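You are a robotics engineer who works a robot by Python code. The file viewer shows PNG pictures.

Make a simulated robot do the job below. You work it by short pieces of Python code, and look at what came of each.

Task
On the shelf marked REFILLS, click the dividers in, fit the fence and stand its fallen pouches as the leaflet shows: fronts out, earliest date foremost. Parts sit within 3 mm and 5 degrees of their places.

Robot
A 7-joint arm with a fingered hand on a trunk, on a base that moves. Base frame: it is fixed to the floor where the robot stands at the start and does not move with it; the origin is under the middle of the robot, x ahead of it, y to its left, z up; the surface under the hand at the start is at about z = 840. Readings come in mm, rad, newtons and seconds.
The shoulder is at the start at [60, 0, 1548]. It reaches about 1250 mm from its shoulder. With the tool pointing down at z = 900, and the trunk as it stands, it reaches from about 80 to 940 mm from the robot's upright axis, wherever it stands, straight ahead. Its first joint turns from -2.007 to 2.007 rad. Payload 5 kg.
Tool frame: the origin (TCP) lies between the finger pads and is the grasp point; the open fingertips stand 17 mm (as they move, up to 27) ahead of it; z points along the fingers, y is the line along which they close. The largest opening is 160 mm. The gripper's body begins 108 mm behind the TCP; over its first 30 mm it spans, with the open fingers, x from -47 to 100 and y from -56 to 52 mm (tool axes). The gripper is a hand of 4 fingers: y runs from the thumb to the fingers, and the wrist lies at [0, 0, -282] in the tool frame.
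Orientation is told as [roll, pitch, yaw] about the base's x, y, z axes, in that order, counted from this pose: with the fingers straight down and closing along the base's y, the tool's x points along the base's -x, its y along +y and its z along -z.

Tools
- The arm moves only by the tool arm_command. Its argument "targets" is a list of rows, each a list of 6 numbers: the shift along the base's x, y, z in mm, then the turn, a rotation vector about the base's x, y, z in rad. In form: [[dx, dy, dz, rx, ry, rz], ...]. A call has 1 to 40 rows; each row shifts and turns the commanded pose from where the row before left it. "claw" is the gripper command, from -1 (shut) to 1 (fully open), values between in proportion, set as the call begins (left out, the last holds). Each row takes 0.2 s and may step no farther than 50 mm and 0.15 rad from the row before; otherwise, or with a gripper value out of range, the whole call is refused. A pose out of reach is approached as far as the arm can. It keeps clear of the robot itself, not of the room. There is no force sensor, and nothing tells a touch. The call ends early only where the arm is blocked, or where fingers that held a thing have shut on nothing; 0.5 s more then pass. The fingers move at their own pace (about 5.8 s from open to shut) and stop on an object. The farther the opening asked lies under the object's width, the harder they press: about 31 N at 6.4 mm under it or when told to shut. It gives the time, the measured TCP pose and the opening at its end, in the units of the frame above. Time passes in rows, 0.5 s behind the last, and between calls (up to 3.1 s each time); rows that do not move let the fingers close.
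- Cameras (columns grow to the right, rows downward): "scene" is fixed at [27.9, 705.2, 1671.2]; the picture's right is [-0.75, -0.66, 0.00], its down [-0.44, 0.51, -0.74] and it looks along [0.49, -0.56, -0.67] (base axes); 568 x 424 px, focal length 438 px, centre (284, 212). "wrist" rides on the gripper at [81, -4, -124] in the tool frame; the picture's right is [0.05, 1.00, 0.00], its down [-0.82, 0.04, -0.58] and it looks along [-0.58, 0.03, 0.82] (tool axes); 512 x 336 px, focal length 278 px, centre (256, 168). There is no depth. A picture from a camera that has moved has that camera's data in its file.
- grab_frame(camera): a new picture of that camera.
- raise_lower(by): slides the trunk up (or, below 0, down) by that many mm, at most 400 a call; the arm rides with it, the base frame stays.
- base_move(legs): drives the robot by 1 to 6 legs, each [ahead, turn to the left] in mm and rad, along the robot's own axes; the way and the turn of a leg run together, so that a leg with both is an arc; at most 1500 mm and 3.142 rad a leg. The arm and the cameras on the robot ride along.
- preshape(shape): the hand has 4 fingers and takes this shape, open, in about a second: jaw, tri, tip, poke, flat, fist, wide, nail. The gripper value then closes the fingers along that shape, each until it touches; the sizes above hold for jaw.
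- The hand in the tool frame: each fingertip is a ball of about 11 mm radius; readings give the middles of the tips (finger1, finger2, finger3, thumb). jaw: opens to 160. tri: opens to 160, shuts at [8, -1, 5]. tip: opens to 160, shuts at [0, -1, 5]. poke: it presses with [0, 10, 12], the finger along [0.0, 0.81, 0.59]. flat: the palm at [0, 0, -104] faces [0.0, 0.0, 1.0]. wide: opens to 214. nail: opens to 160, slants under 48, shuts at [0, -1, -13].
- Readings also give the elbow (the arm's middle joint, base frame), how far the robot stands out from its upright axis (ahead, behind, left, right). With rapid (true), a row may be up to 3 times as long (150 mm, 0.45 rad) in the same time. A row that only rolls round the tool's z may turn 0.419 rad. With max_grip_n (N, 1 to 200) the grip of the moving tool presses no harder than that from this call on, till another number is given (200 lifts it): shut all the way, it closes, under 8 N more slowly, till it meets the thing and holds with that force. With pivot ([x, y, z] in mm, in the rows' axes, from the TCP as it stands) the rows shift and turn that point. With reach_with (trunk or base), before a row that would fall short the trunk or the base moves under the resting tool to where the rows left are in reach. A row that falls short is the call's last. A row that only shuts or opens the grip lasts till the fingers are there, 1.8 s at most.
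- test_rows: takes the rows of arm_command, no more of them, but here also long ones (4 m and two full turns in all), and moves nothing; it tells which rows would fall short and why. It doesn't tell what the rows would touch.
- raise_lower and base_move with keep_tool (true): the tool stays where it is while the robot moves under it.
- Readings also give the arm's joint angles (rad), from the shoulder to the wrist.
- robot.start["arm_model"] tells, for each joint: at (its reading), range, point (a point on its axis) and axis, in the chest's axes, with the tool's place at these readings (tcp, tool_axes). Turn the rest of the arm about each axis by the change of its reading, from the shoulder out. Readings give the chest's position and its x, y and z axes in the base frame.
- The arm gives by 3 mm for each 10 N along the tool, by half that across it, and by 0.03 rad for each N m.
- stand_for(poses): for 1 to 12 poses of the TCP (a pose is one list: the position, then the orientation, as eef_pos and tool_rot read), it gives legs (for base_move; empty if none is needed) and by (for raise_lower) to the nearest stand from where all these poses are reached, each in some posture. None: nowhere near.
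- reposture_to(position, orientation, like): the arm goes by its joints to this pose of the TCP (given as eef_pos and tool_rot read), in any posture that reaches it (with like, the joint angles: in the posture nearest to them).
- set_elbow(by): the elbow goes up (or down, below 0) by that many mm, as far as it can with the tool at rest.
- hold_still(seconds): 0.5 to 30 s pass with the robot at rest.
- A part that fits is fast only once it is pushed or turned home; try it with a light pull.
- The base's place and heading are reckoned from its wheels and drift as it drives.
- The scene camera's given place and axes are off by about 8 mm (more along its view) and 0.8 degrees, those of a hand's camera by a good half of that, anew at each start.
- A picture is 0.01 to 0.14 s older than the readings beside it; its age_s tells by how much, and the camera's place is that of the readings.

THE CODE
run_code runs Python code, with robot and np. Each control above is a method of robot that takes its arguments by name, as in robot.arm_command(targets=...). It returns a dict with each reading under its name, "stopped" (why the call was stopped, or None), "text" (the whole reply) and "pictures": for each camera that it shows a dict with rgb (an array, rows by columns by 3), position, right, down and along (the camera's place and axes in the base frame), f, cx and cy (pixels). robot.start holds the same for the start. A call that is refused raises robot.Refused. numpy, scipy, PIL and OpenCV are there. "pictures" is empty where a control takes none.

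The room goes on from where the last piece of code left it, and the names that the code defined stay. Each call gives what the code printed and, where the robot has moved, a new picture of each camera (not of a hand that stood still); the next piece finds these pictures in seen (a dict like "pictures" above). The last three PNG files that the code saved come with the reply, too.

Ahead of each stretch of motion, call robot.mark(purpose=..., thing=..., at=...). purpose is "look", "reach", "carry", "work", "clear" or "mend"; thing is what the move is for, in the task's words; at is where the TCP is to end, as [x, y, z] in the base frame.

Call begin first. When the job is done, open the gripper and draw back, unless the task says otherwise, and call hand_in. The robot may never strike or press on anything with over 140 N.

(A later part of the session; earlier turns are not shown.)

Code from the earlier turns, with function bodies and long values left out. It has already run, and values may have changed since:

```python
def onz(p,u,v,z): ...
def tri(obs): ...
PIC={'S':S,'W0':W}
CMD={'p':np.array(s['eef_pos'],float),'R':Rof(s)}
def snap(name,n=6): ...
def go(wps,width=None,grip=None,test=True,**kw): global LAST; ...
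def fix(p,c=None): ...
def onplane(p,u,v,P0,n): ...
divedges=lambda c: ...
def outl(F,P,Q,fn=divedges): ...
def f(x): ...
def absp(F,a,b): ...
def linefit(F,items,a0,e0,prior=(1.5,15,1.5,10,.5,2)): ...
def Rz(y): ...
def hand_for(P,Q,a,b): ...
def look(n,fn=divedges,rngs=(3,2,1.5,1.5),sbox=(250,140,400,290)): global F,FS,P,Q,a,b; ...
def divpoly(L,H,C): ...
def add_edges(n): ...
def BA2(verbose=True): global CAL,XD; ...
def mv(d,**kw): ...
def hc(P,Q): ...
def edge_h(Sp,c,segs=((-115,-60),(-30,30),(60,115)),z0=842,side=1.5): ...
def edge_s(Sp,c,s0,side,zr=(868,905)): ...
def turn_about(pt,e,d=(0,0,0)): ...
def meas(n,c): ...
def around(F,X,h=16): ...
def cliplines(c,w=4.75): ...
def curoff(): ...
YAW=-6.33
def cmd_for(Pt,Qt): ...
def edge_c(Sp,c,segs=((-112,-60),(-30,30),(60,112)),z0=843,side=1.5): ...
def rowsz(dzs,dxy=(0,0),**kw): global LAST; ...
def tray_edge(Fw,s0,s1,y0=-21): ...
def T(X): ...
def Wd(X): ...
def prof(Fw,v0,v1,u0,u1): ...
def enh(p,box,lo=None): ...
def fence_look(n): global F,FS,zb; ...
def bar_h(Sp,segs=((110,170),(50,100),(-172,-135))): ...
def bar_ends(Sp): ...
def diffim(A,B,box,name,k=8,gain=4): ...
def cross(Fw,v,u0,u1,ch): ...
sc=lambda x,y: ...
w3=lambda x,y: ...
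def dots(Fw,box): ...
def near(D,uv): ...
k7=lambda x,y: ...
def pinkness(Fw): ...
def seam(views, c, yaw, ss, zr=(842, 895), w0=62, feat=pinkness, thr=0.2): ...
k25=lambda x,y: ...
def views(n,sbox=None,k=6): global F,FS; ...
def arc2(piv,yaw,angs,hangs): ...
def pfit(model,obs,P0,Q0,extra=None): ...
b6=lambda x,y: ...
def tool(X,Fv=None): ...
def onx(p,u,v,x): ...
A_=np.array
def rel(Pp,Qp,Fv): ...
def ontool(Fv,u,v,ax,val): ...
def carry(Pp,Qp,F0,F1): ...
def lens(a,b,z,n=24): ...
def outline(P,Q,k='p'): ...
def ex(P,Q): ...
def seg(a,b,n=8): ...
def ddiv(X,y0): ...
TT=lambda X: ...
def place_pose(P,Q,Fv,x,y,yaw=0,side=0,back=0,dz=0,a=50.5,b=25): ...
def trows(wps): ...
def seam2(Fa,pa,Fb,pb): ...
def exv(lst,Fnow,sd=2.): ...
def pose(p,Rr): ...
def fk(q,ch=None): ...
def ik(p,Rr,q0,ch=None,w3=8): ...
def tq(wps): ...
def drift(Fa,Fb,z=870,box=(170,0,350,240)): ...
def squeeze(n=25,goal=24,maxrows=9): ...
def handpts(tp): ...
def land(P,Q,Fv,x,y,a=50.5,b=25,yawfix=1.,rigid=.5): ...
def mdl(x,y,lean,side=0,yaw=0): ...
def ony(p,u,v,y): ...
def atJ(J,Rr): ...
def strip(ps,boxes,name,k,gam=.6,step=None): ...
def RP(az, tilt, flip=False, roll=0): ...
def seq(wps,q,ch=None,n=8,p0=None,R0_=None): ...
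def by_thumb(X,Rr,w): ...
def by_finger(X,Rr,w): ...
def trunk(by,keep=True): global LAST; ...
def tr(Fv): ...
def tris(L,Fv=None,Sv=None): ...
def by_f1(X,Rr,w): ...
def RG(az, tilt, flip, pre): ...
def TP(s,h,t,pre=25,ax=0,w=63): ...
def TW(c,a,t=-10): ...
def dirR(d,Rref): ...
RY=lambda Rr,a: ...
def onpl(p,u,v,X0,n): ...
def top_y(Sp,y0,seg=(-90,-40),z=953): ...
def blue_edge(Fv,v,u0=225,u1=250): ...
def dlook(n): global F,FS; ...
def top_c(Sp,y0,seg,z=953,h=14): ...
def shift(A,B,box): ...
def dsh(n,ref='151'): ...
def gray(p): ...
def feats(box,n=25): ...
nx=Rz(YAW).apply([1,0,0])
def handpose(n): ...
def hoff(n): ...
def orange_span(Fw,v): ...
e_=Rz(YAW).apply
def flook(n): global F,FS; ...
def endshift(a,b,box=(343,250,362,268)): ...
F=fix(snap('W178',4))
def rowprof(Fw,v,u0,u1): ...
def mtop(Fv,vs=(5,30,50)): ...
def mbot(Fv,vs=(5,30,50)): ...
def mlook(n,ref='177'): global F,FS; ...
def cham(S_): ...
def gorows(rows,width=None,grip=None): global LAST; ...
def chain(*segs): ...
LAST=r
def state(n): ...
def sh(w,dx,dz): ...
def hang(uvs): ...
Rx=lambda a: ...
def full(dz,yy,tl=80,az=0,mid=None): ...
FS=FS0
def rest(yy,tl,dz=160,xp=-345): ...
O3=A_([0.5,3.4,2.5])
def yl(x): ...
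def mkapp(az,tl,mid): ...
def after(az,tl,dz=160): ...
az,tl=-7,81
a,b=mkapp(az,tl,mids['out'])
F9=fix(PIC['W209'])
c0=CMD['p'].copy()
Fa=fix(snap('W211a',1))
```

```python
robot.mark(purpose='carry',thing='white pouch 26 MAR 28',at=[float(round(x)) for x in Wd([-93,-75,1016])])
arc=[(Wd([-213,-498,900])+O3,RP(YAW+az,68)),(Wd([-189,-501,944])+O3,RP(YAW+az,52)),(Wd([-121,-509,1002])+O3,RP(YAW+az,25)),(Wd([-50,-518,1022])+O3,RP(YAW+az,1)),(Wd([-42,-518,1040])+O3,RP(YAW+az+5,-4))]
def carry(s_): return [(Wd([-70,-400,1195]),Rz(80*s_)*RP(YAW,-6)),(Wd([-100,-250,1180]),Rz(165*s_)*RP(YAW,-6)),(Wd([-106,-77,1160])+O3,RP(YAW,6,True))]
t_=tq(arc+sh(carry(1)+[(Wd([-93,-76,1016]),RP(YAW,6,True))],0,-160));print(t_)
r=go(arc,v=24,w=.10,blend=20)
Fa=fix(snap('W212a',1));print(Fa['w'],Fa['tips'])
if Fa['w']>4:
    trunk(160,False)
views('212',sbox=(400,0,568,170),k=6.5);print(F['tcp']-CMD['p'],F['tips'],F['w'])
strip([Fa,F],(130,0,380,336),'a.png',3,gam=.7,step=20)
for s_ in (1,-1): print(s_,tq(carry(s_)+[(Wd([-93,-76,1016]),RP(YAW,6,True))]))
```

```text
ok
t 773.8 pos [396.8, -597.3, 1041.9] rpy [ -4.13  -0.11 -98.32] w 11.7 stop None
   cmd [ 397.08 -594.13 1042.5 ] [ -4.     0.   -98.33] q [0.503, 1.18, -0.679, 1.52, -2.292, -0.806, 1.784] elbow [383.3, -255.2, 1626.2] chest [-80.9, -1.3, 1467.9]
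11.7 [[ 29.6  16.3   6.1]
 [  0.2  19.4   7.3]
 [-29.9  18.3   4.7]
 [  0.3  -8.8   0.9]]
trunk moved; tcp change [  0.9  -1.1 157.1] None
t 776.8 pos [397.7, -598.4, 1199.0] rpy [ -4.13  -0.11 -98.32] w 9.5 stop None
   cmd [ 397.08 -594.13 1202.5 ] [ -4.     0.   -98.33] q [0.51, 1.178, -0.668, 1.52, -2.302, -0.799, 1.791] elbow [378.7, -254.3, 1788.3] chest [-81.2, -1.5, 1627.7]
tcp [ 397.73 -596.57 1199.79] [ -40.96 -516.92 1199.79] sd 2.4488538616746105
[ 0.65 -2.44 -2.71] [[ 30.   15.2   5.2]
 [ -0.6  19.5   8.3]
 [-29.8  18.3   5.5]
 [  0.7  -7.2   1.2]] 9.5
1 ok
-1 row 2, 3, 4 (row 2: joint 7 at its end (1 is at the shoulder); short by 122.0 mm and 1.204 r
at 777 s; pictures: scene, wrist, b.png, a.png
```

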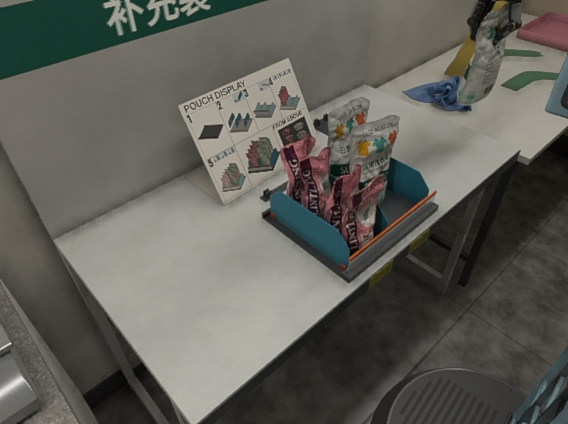

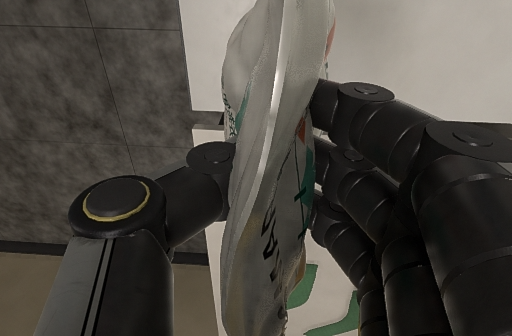

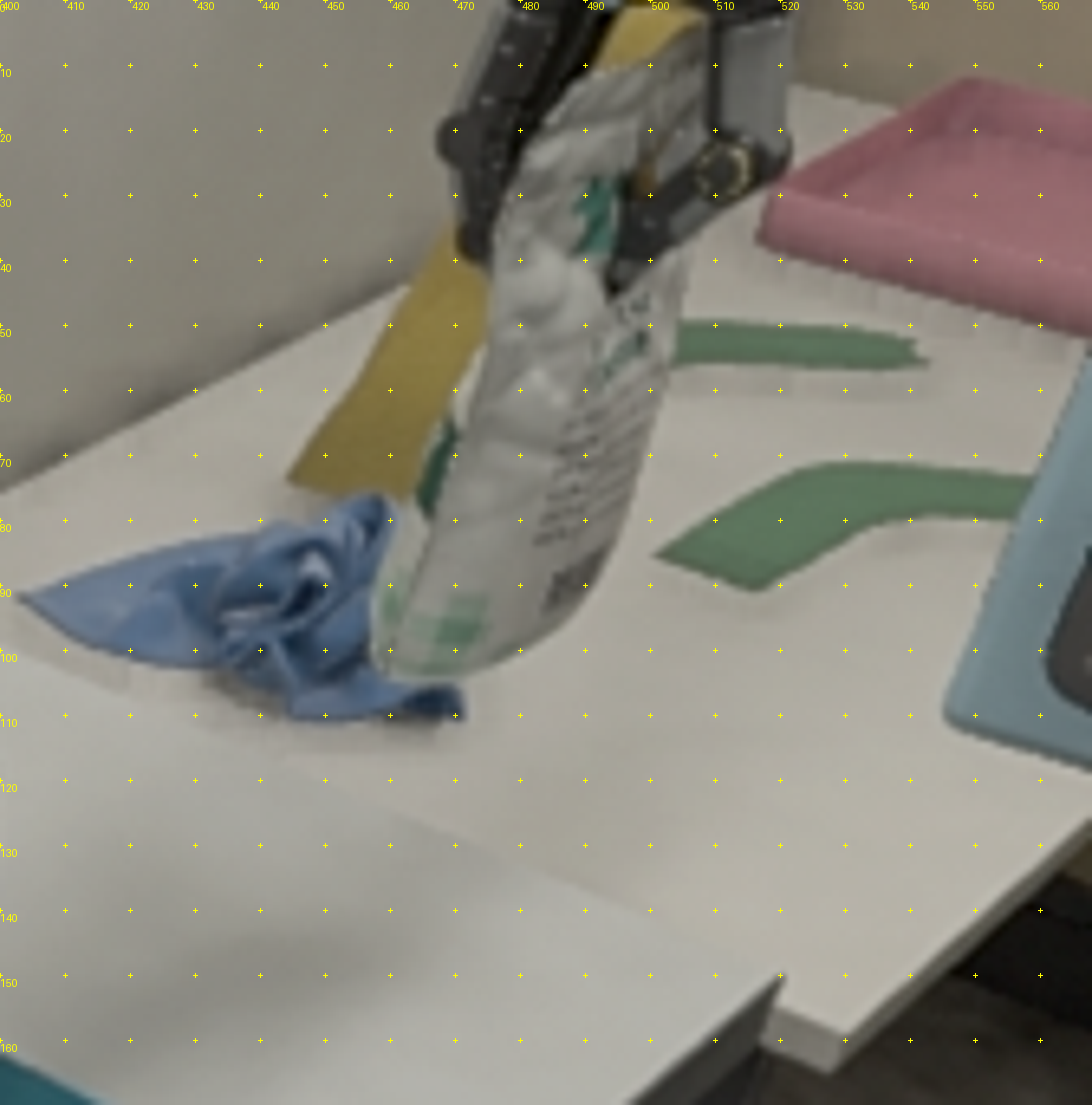

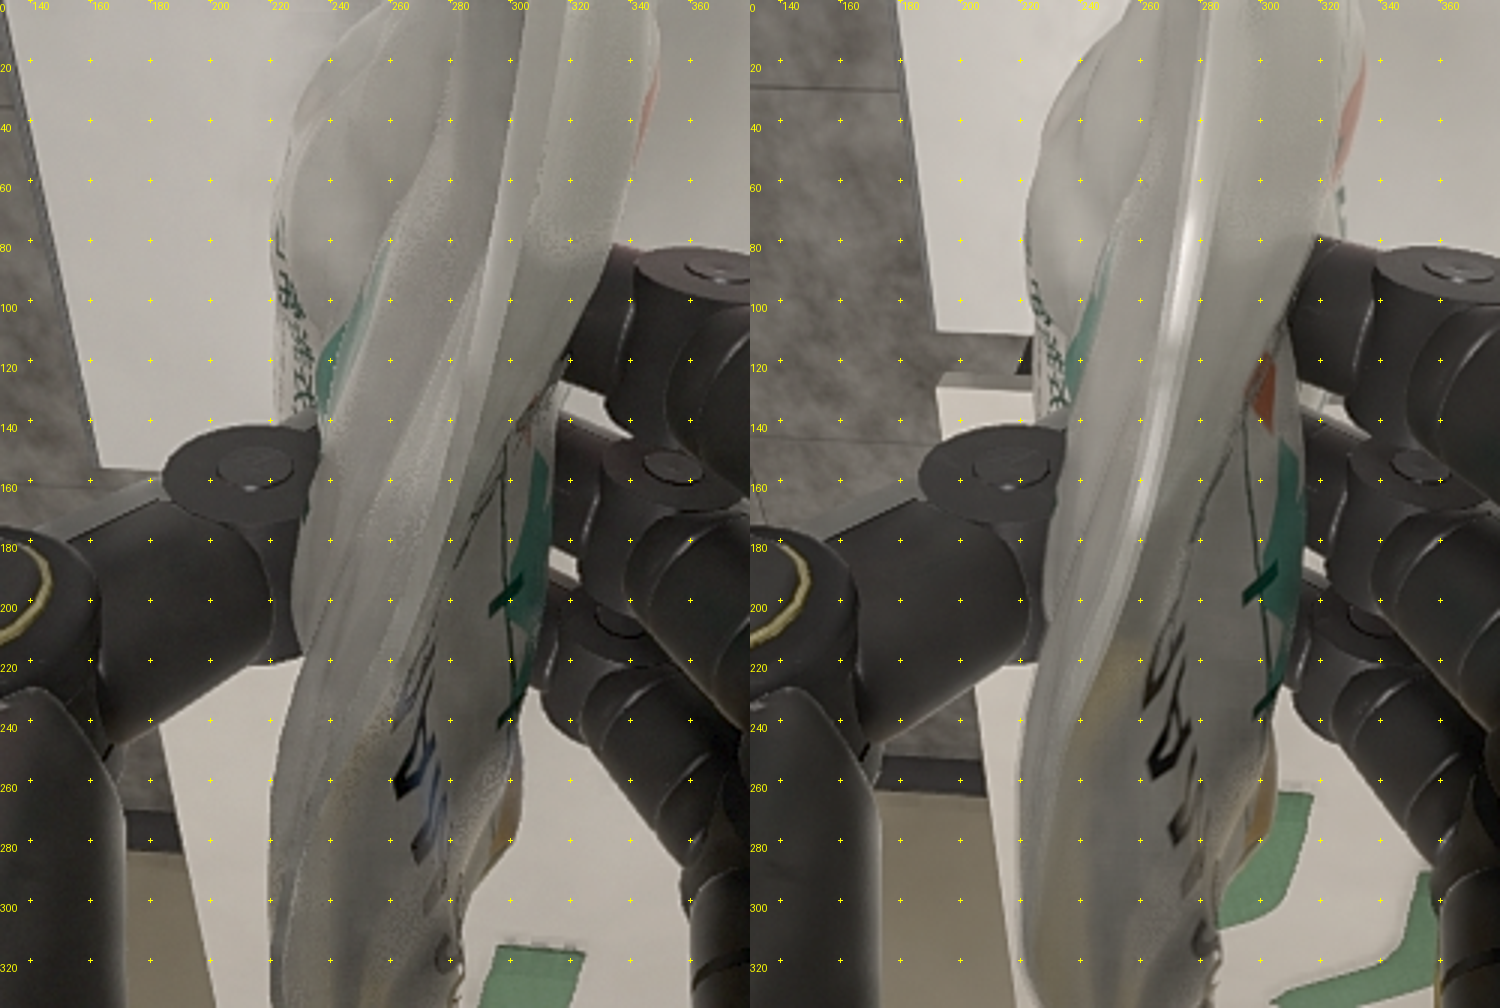

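```python
wps=carry(1)[:2]+[(Wd([-102,-76,1152])+A_([1,4,4]),RP(YAW,6,True))]
r=go(wps,v=26,w=.12,blend=30)
_=snap('tmp',2)
views('213',sbox=(350,40,510,280),k=5);print(F['tcp']-CMD['p'],F['tips'],F['w']);state('213')
```

```text
t 784.1 pos [386.5, -149.4, 1153.2] rpy [-5.84 -0.06 83.48] w 9.6 stop None
   cmd [ 386.68 -147.61 1156.  ] [-6.   -0.   83.67] q [0.644, 0.949, 0.278, 2.354, -2.47, 0.304, -1.031] elbow [330.8, -248.4, 1884.5] chest [-81.6, -1.2, 1627.9]
tcp [ 386.3  -149.27 1153.7 ] [-101.64  -73.61 1153.7 ] sd 2.087510336641397
[-0.37 -1.66 -2.3 ] [[ 29.5  13.7   5.1]
 [  0.   19.6   6.9]
 [-29.8  18.3   5.5]
 [  0.7  -7.2   1.2]] 9.6
213 mid(21.3) 21.6 right(-162.3) -148.3 [5.56 8.92 0.88] left(162.7) 163.5 fence(909,907.7,905.7) [908.92, 907.57, 905.88]
at 786 s; pictures: scene, wrist, b.png, a.png
```

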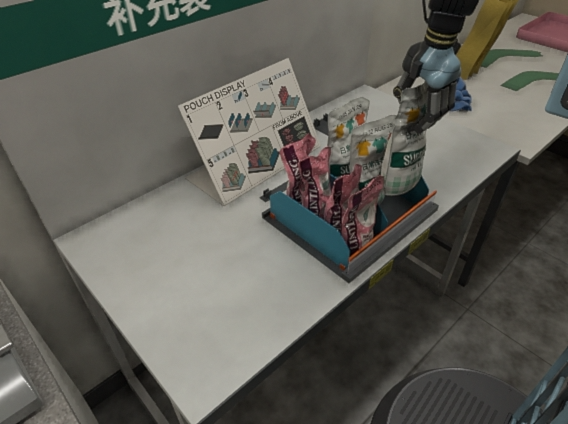

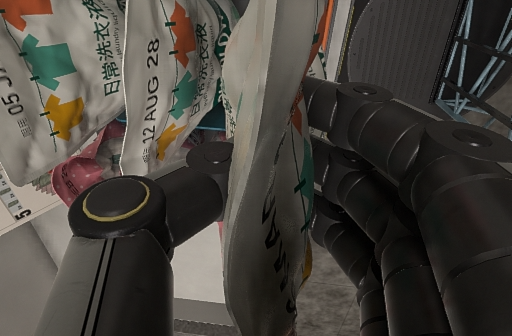

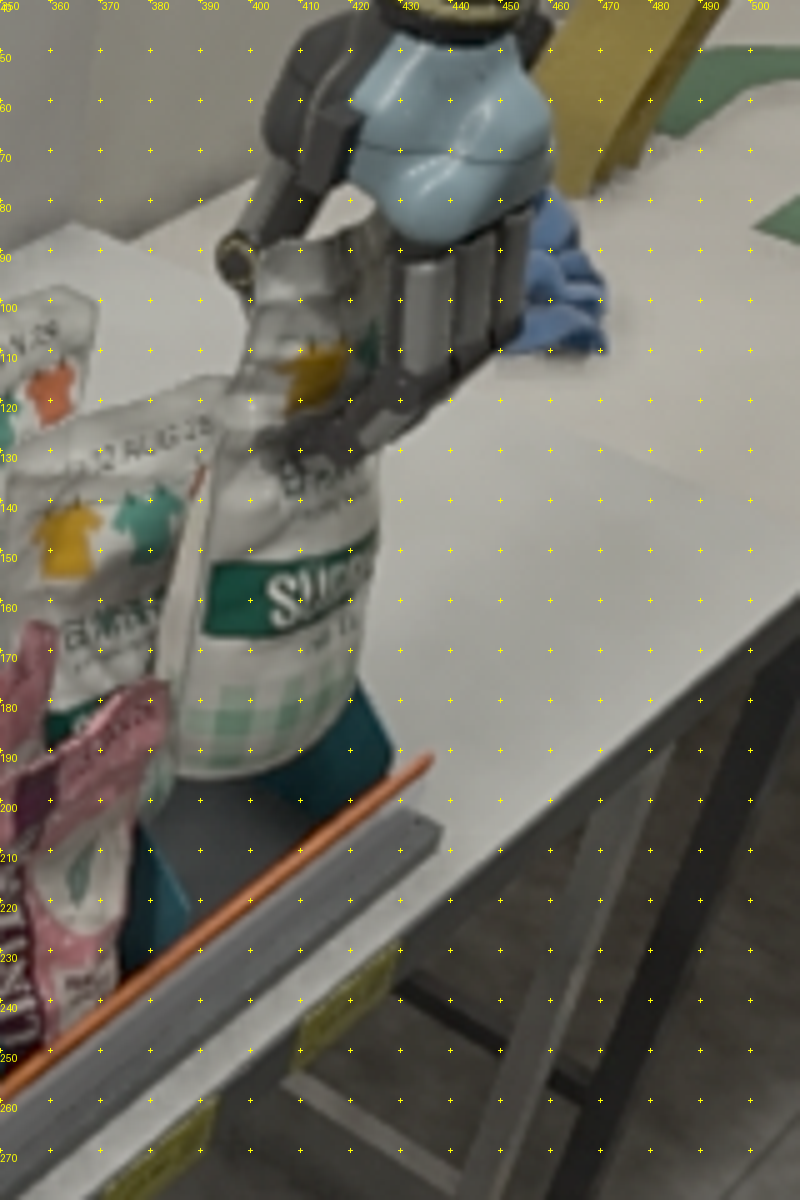

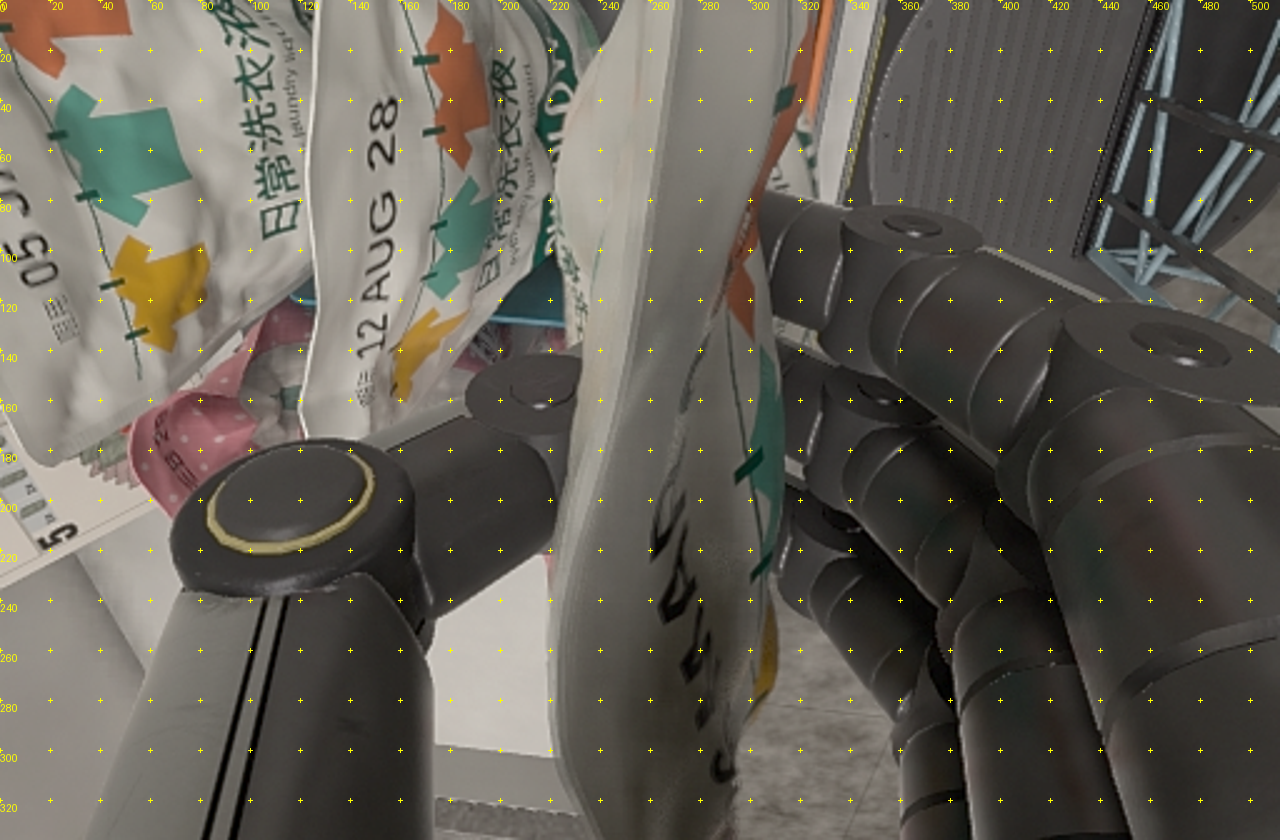

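```python
zt=F['tcp'][2]
for dz in (168,175,182): print('left foot corner',T(onz(FS,384.5,193,zt-dz)).round(0),'band',T(onz(FS,392,151,zt-dz+117)).round(0))
for x in (-108,-100): print('left seam',[T(onplane(FS,*uv,Wd([x,0,0]),nx)).round(0) for uv in [(384.5,193),(386,170),(389,151),(394,120),(402,89)]])
print('belly',[T(onz(F,*uv,zt-120)).round(0) for uv in [(243,10),(226,45),(222,65),(227,120),(320,45),(327,70)]])
print('foot front',[T(onz(FS,*uv,zt-175)).round(0) for uv in [(392,196),(405,194),(414,188),(420,178)]])
print('12AUG front',[T(onz(F,*uv,890)).round(0) for uv in [(235,0),(240,15)]])
F2=fix(PIC['W212']);S2=fix(PIC['S212'])
for dz in (168,175,182): print('other foot corner rel',(T(onz(S2,461,103.5,F2['tcp'][2]-dz))-T(F2['tcp'])).round(0),'band',(T(onz(S2,470,64,F2['tcp'][2]-dz+117))-T(F2['tcp'])).round(0))
c0=CMD['p'].copy()
print(tq([(c0+e_([8,0,-60]),None),(c0+e_([10,0,-136]),None)]))
```

```text
left foot corner [-111.   12.  986.] band [-106.    5. 1103.]
left foot corner [-107.    5.  979.] band [-101.   -4. 1096.]
left foot corner [-102.   -3.  972.] band [ -95.  -13. 1089.]
left seam [array([-108.,    7.,  980.]), array([-108.,   19., 1057.]), array([-108.,   21., 1111.]), array([-108.,   23., 1191.]), array([-108.,   14., 1259.])]
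left seam [array([-100.,   -7.,  968.]), array([-100.,    6., 1046.]), array([-100.,    7., 1101.]), array([-100.,   10., 1182.]), array([-100.,    1., 1251.])]
belly [array([ -73., -126., 1034.]), array([ -60., -101., 1034.]), array([ -56.,  -85., 1034.]), array([ -60.,  -35., 1034.]), array([-134., -106., 1034.]), array([-143.,  -88., 1034.])]
foot front [array([-127.,    1.,  979.]), array([-144.,  -29.,  979.]), array([-146.,  -64.,  979.]), array([-133., -109.,  979.])]
12AUG front [array([ -44., -122.,  890.]), array([ -51., -107.,  890.])]
other foot corner rel [  -2.   82. -168.] band [  7.  77. -51.]
other foot corner rel [   4.   69. -175.] band [ 14.  62. -58.]
other foot corner rel [   9.   56. -182.] band [ 20.  46. -65.]
ok
at 786 s; pictures: scene, wrist
```

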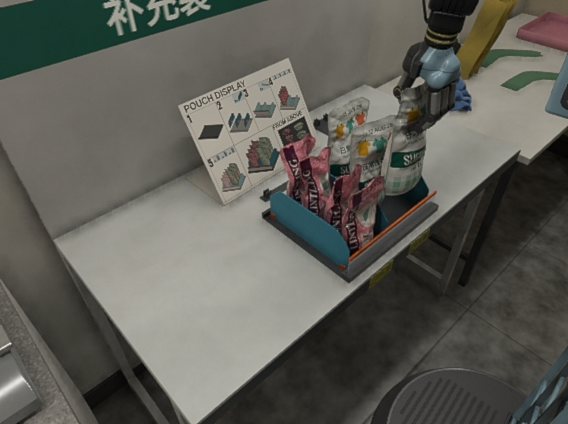

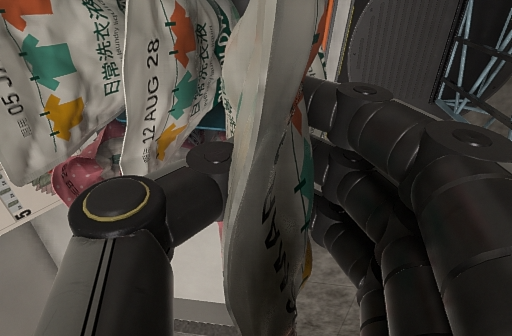

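```python
print(CMD, LAST.keys() if hasattr(LAST,'keys') else LAST)
import inspect
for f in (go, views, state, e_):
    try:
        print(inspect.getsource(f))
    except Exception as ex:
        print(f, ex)
views('214')
state('214')
```

```text
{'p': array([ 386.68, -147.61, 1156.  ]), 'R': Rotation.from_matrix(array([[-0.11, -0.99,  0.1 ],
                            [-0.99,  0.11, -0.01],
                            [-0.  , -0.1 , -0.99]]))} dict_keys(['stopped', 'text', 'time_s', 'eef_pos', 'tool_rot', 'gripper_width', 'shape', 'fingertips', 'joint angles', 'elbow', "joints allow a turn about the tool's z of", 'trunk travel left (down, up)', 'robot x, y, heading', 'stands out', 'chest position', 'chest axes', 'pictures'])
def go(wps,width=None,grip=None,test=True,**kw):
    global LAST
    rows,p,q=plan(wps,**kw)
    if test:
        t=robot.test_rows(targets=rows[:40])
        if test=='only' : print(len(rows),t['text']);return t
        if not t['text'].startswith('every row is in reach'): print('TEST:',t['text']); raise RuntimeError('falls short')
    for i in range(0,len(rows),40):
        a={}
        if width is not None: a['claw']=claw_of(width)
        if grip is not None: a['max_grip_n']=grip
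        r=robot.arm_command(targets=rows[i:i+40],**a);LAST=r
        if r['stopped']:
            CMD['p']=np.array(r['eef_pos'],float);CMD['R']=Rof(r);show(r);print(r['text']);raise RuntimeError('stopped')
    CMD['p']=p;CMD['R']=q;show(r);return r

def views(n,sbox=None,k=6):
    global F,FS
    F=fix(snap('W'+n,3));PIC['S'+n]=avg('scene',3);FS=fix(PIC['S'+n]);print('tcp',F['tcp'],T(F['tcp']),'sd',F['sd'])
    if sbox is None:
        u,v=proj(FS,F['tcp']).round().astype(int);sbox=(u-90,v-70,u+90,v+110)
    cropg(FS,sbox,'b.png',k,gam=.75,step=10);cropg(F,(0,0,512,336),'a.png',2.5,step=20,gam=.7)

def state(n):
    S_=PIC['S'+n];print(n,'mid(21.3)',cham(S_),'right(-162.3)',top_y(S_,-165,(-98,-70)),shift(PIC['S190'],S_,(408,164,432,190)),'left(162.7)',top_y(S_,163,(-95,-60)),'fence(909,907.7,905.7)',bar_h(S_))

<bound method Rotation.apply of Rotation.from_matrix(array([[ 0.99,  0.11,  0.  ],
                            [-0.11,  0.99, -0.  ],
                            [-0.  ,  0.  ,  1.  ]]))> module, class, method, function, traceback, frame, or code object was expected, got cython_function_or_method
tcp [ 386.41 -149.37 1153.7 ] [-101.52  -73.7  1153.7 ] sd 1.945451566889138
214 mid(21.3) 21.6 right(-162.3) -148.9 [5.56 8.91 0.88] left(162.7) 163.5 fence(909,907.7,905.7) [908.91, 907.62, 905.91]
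at 786 s; pictures: b.png, a.png
```

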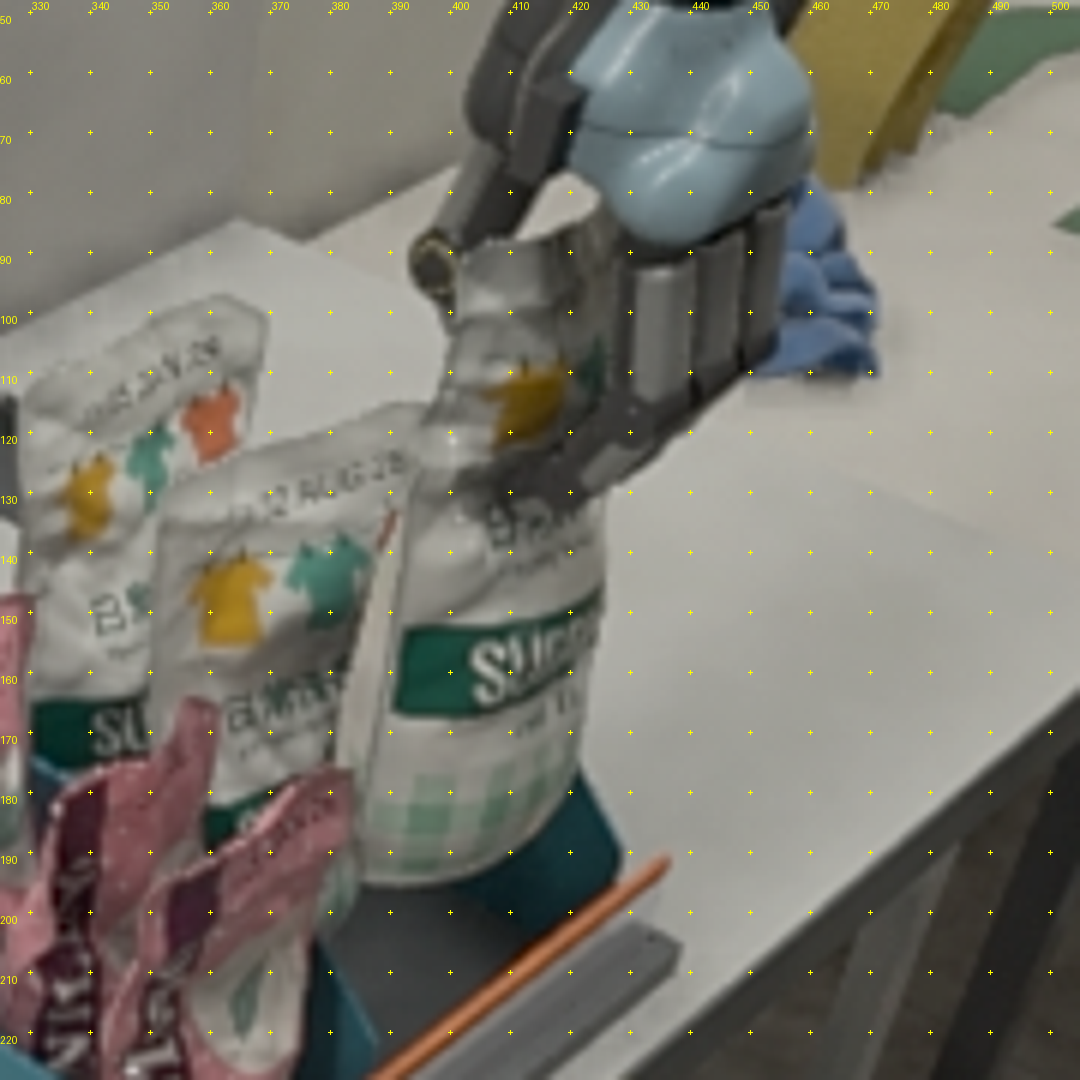

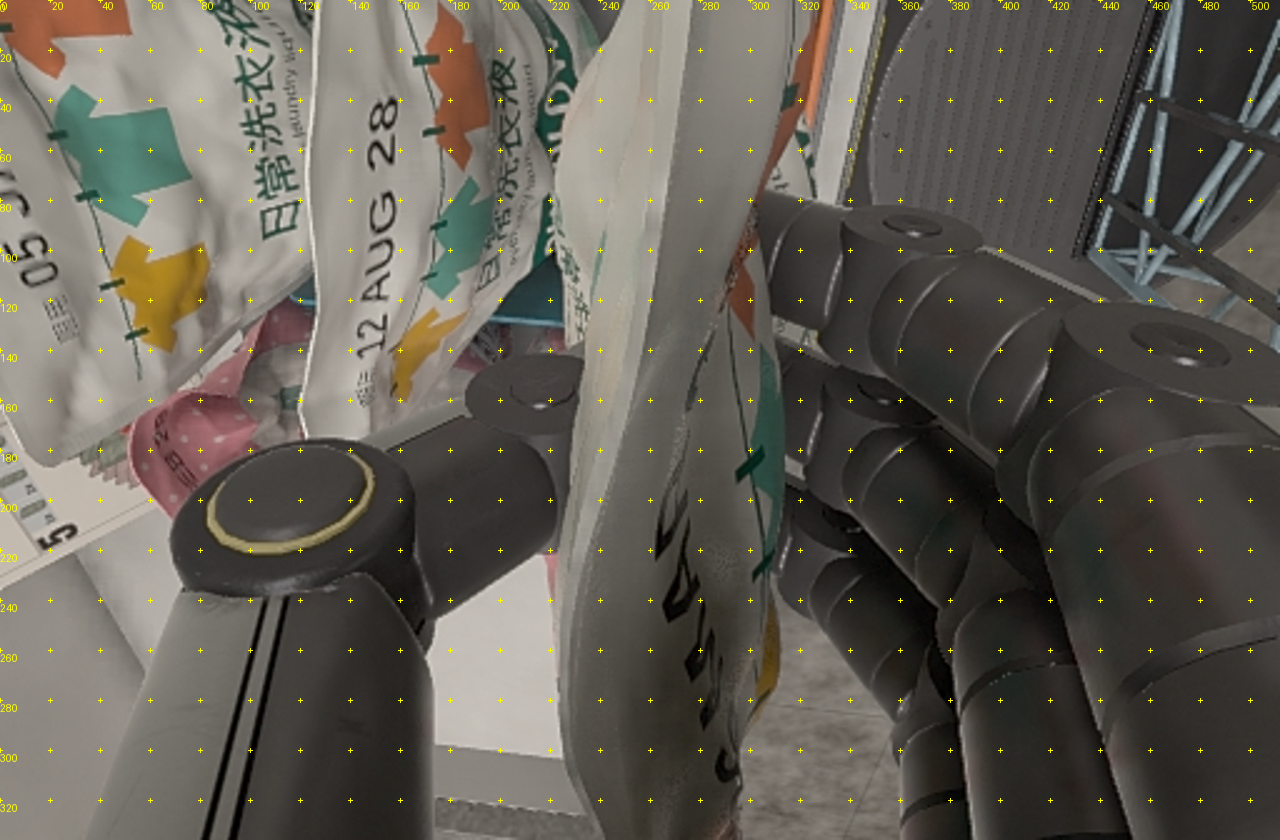

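```python
c0=CMD['p'].copy()
robot.mark(purpose='carry',thing='white pouch 26 MAR 28',at=[float(x) for x in c0+e_([9,-5,-135])])
go([(c0+e_([4,-5,-14]),None),(c0+e_([6,-5,-60]),None)],v=14,blend=8)
views('215',sbox=(330,80,480,250),k=6);state('215')
```

```text
t 787.2 pos [392.0, -155.6, 1093.7] rpy [-5.73 -0.11 83.48] w 9.6 stop None
   cmd [ 392.09 -153.24 1096.  ] [-6.   -0.   83.67] q [0.674, 1.094, 0.286, 2.272, -2.52, 0.367, -1.033] elbow [349.6, -279.3, 1819.2] chest [-79.2, -0.1, 1627.8]
tcp [ 392.09 -155.09 1094.07] [ -95.25  -78.75 1094.07] sd 1.7821741816785934
215 mid(21.3) 15.0 right(-162.3) -175.0 [1.8  1.52 0.78] left(162.7) 163.3 fence(909,907.7,905.7) [908.93, 907.61, 905.85]
at 788 s; pictures: scene, wrist, b.png, a.png
```

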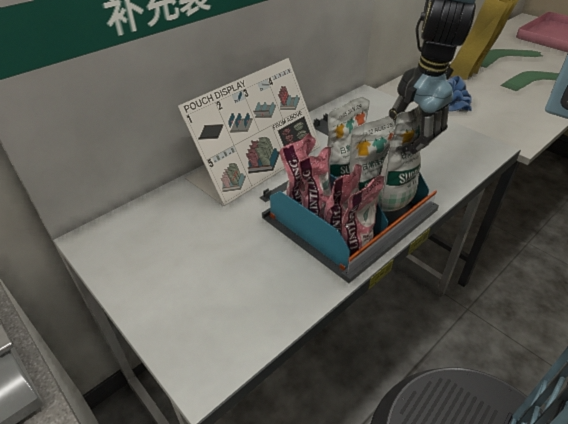

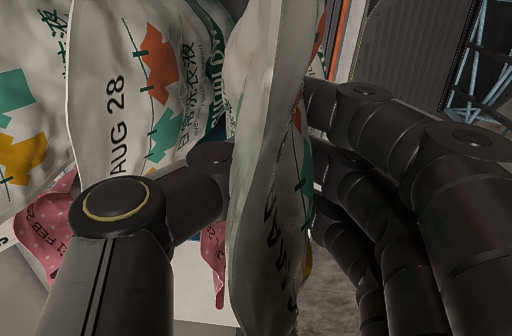

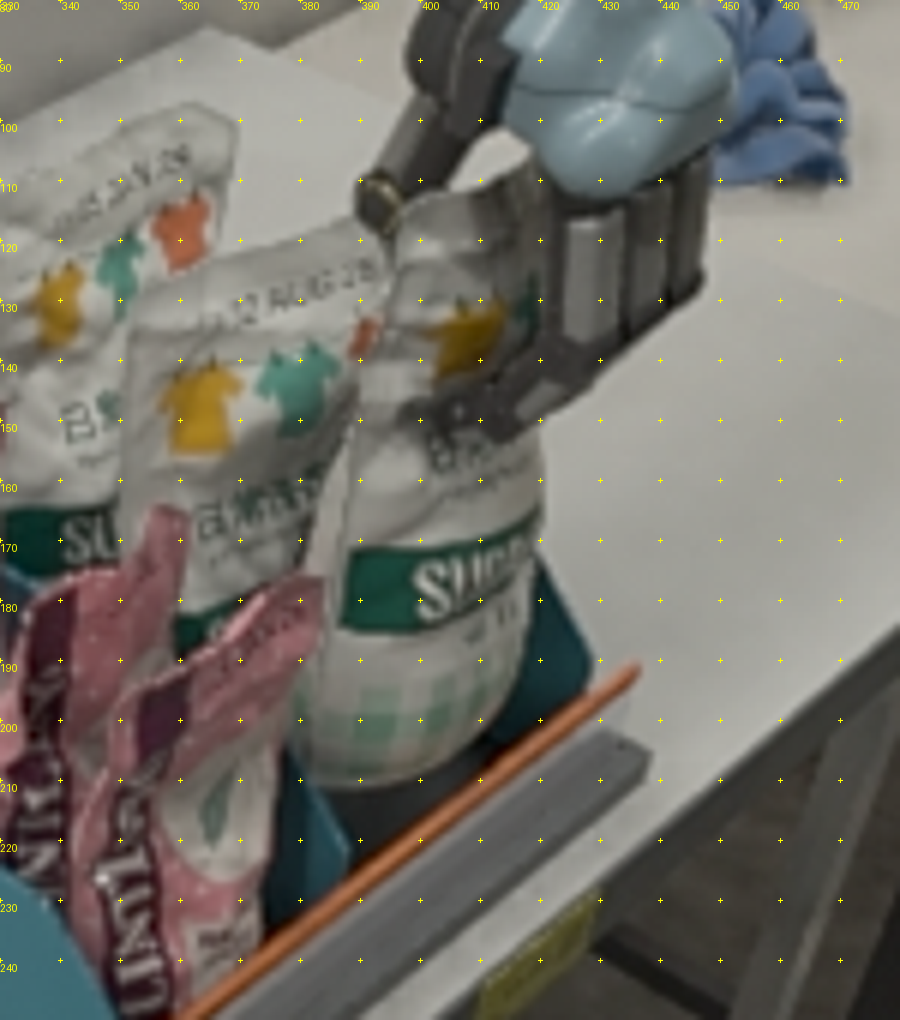

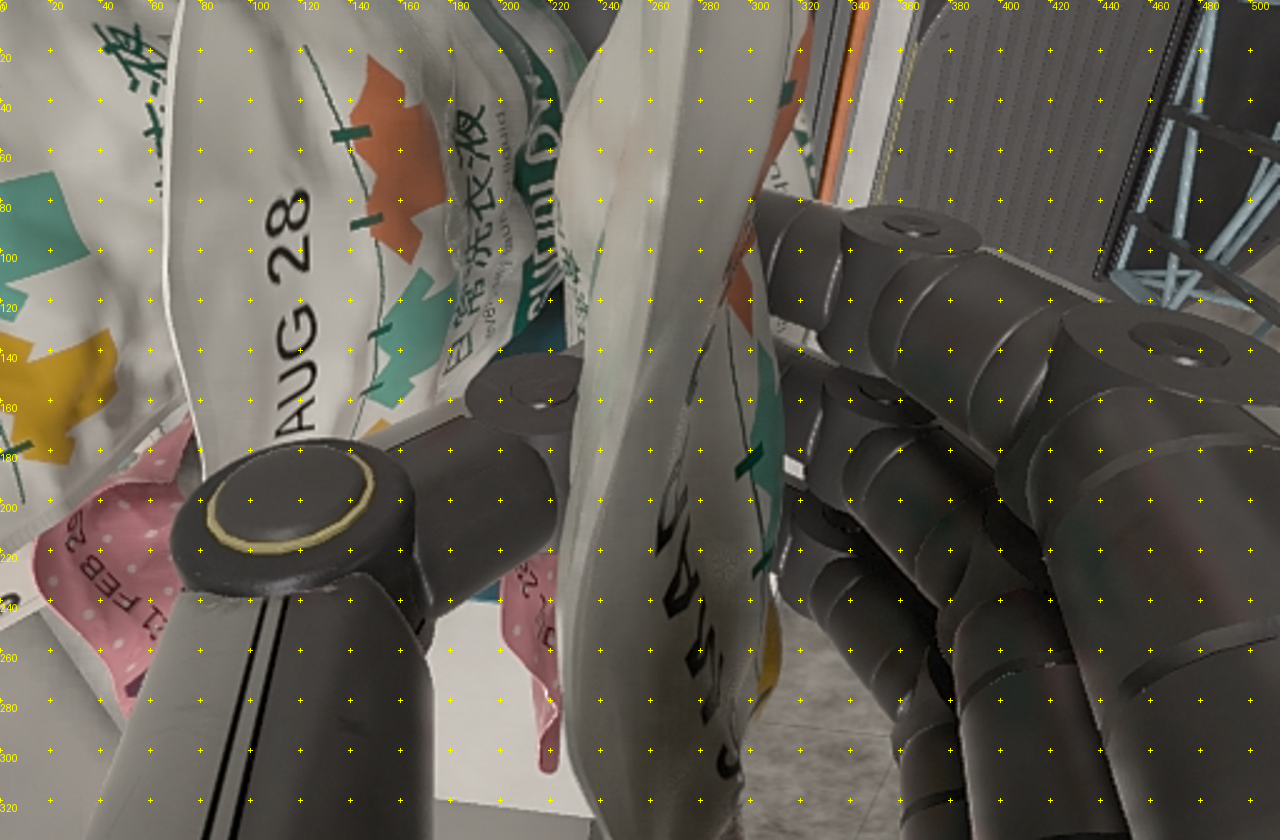

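```python
print(shift(PIC['S214'],PIC['S215'],(376,214,392,236)), shift(PIC['S214'],PIC['S215'],(421,180,432,200)))
from PIL import Image
import cv2
def cmpc(ns,box,k=14,gam=.6,fn='c.png'):
    ims=[]
    for n in ns:
        im=np.asarray(PIC['S'+n]['rgb'],float)[box[1]:box[3],box[0]:box[2]]
        im=(255*(im/255)**gam).clip(0,255).astype(np.uint8)
        ims.append(cv2.resize(im,None,fx=k,fy=k,interpolation=cv2.INTER_CUBIC))
    Image.fromarray(np.hstack(ims)).save(fn)
cmpc(['214','215'],(365,185,405,240))
```

```text
[-1.38  1.07  0.96] [-0.01 -0.07  1.  ]
at 788 s; pictures: c.png
```

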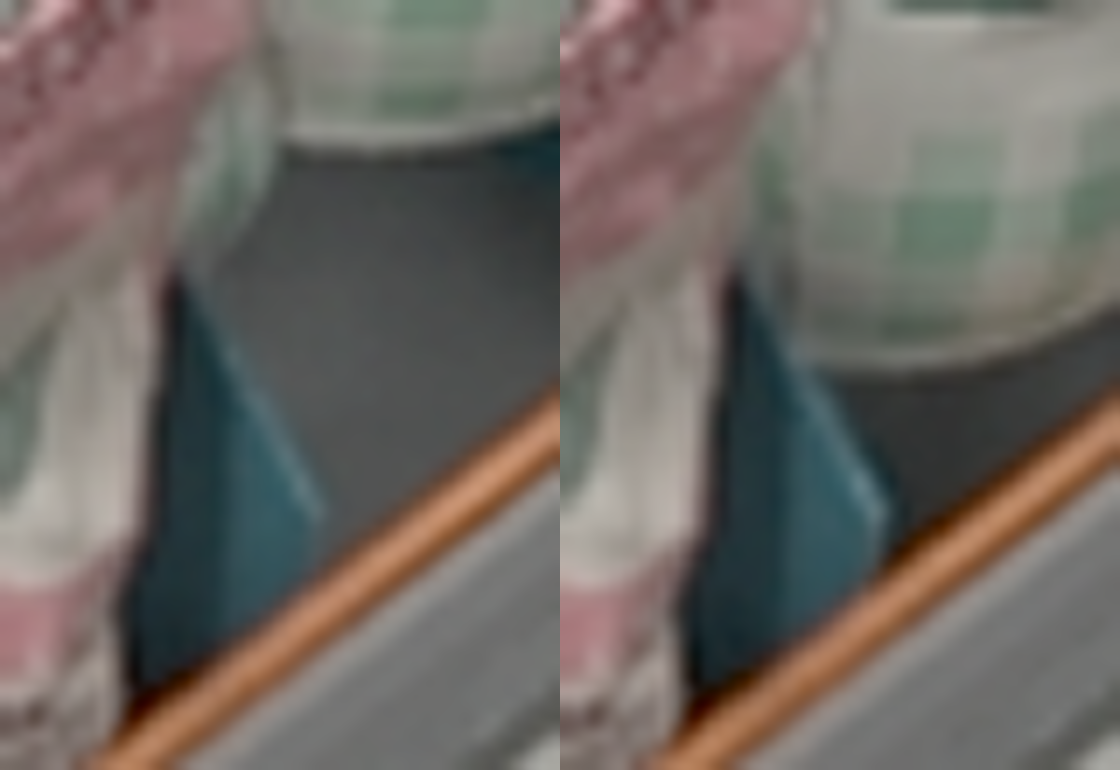

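```python
go([(c0+e_([7,-5,-100]),None),(c0+e_([8,-5,-134]),None)],v=12,blend=8)
views('216',sbox=(330,90,480,260),k=6);state('216');cmpc(['214','215','216'],(365,185,405,240),k=10)
```

```text
t 789.8 pos [393.0, -156.0, 1022.1] rpy [-6.02 -0.11 83.54] w 9.3 stop None
   cmd [ 394.08 -153.46 1022.  ] [-6.   -0.   83.67] q [0.693, 1.262, 0.29, 2.168, -2.576, 0.428, -1.033] elbow [361.8, -302.6, 1742.7] chest [-79.7, 0.1, 1628.0]
tcp [ 393.27 -155.48 1021.79] [ -94.03  -79.02 1021.79] sd 2.6691400041642943
216 mid(21.3) 20.0 right(-162.3) -189.9 [5.64 7.32 0.79] left(162.7) 163.1 fence(909,907.7,905.7) [908.91, 907.48, 905.84]
at 790 s; pictures: scene, wrist, b.png, a.png, c.png
```

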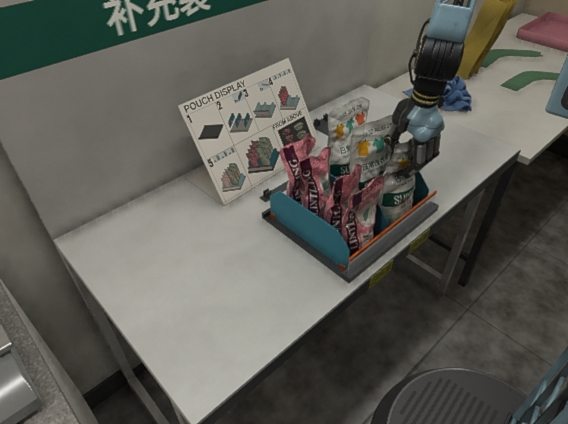

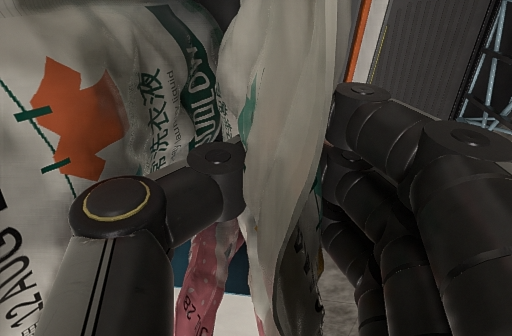

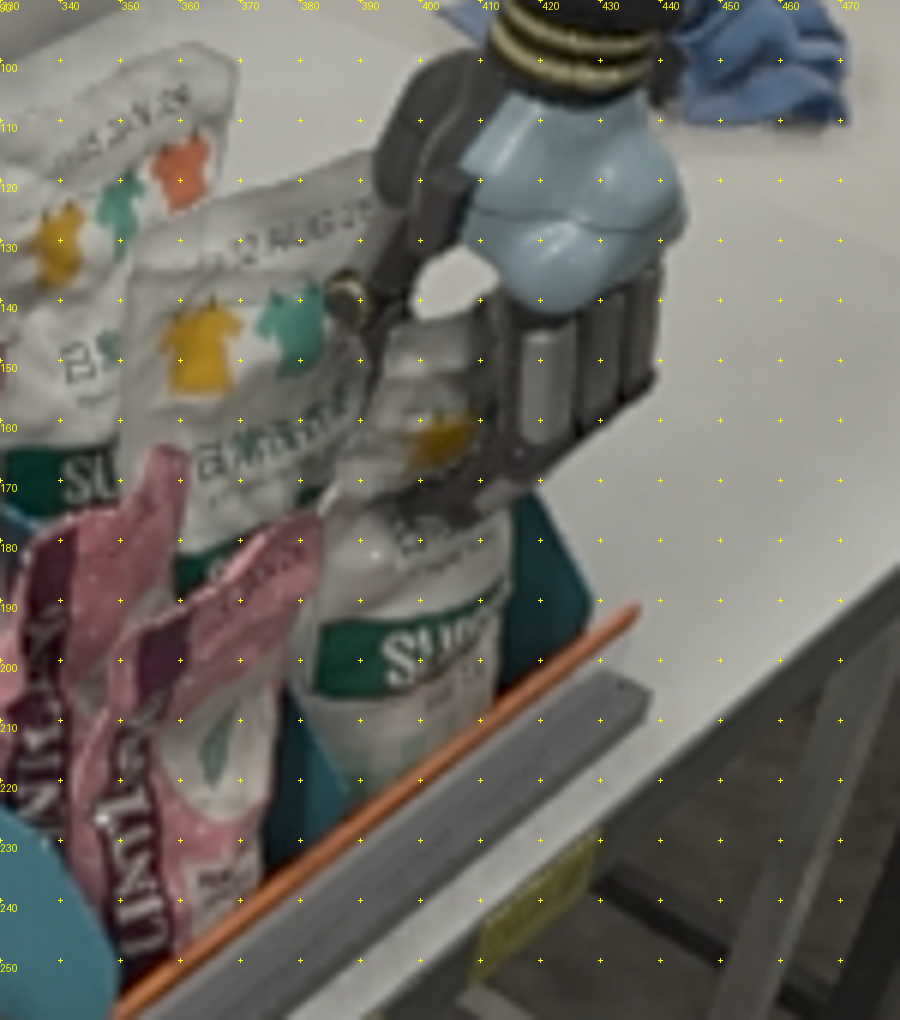

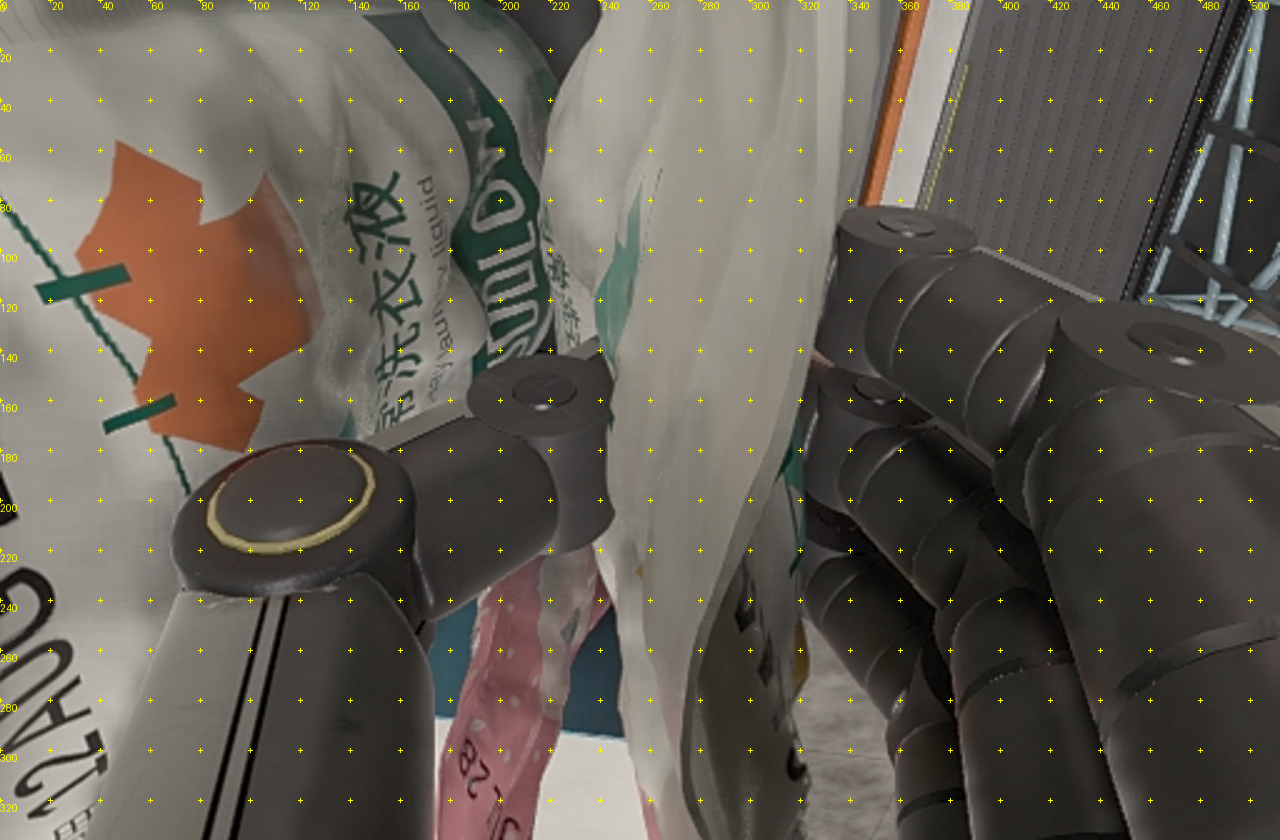

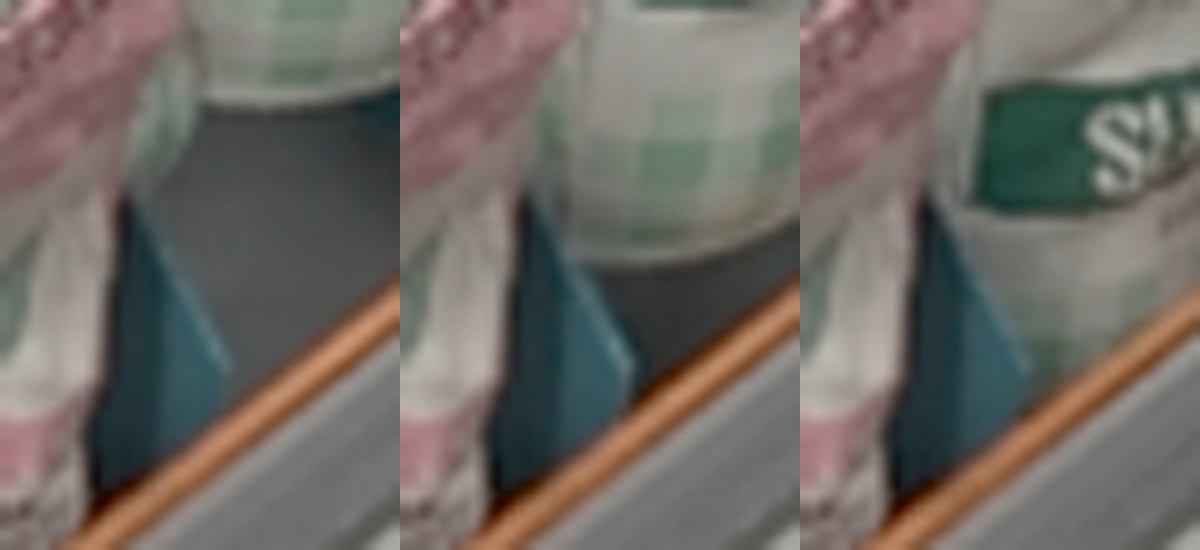

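```python
print(shift(PIC['S214'],PIC['S216'],(421,180,432,200)))
c1=CMD['p'].copy()
robot.mark(purpose='clear',thing='white pouch 26 MAR 28',at=[float(x) for x in c1+e_([-6,0,160])])
go([(c1+e_([-4,0,-1]),None)],width=60,nmin=9,ease=False)
views('217',sbox=(330,90,480,260),k=6);state('217');print(LAST['fingertips'])
```

```text
[-0.    0.01  1.  ]
t 792.9 pos [389.8, -156.5, 1017.7] rpy [-6.02 -0.11 83.54] w 60.8 stop None
   cmd [ 390.1  -153.02 1021.  ] [-6.   -0.   83.67] q [0.702, 1.271, 0.291, 2.169, -2.587, 0.438, -1.033] elbow [361.6, -306.0, 1736.7] chest [-80.6, -0.0, 1628.9]
tcp [ 390.72 -155.73 1018.08] [ -96.54  -79.55 1018.08] sd 4.835635084227016
217 mid(21.3) 21.3 right(-162.3) -174.6 [ 7.45 12.6   0.78] left(162.7) 163.1 fence(909,907.7,905.7) [908.92, 907.48, 905.82]
[[29.6, 40.9, 5.7], [0.5, 41.3, 5.8], [-29.9, 40.6, 6.4], [0.4, -43.6, 4.4]]
at 793 s; pictures: scene, wrist, b.png, a.png
```

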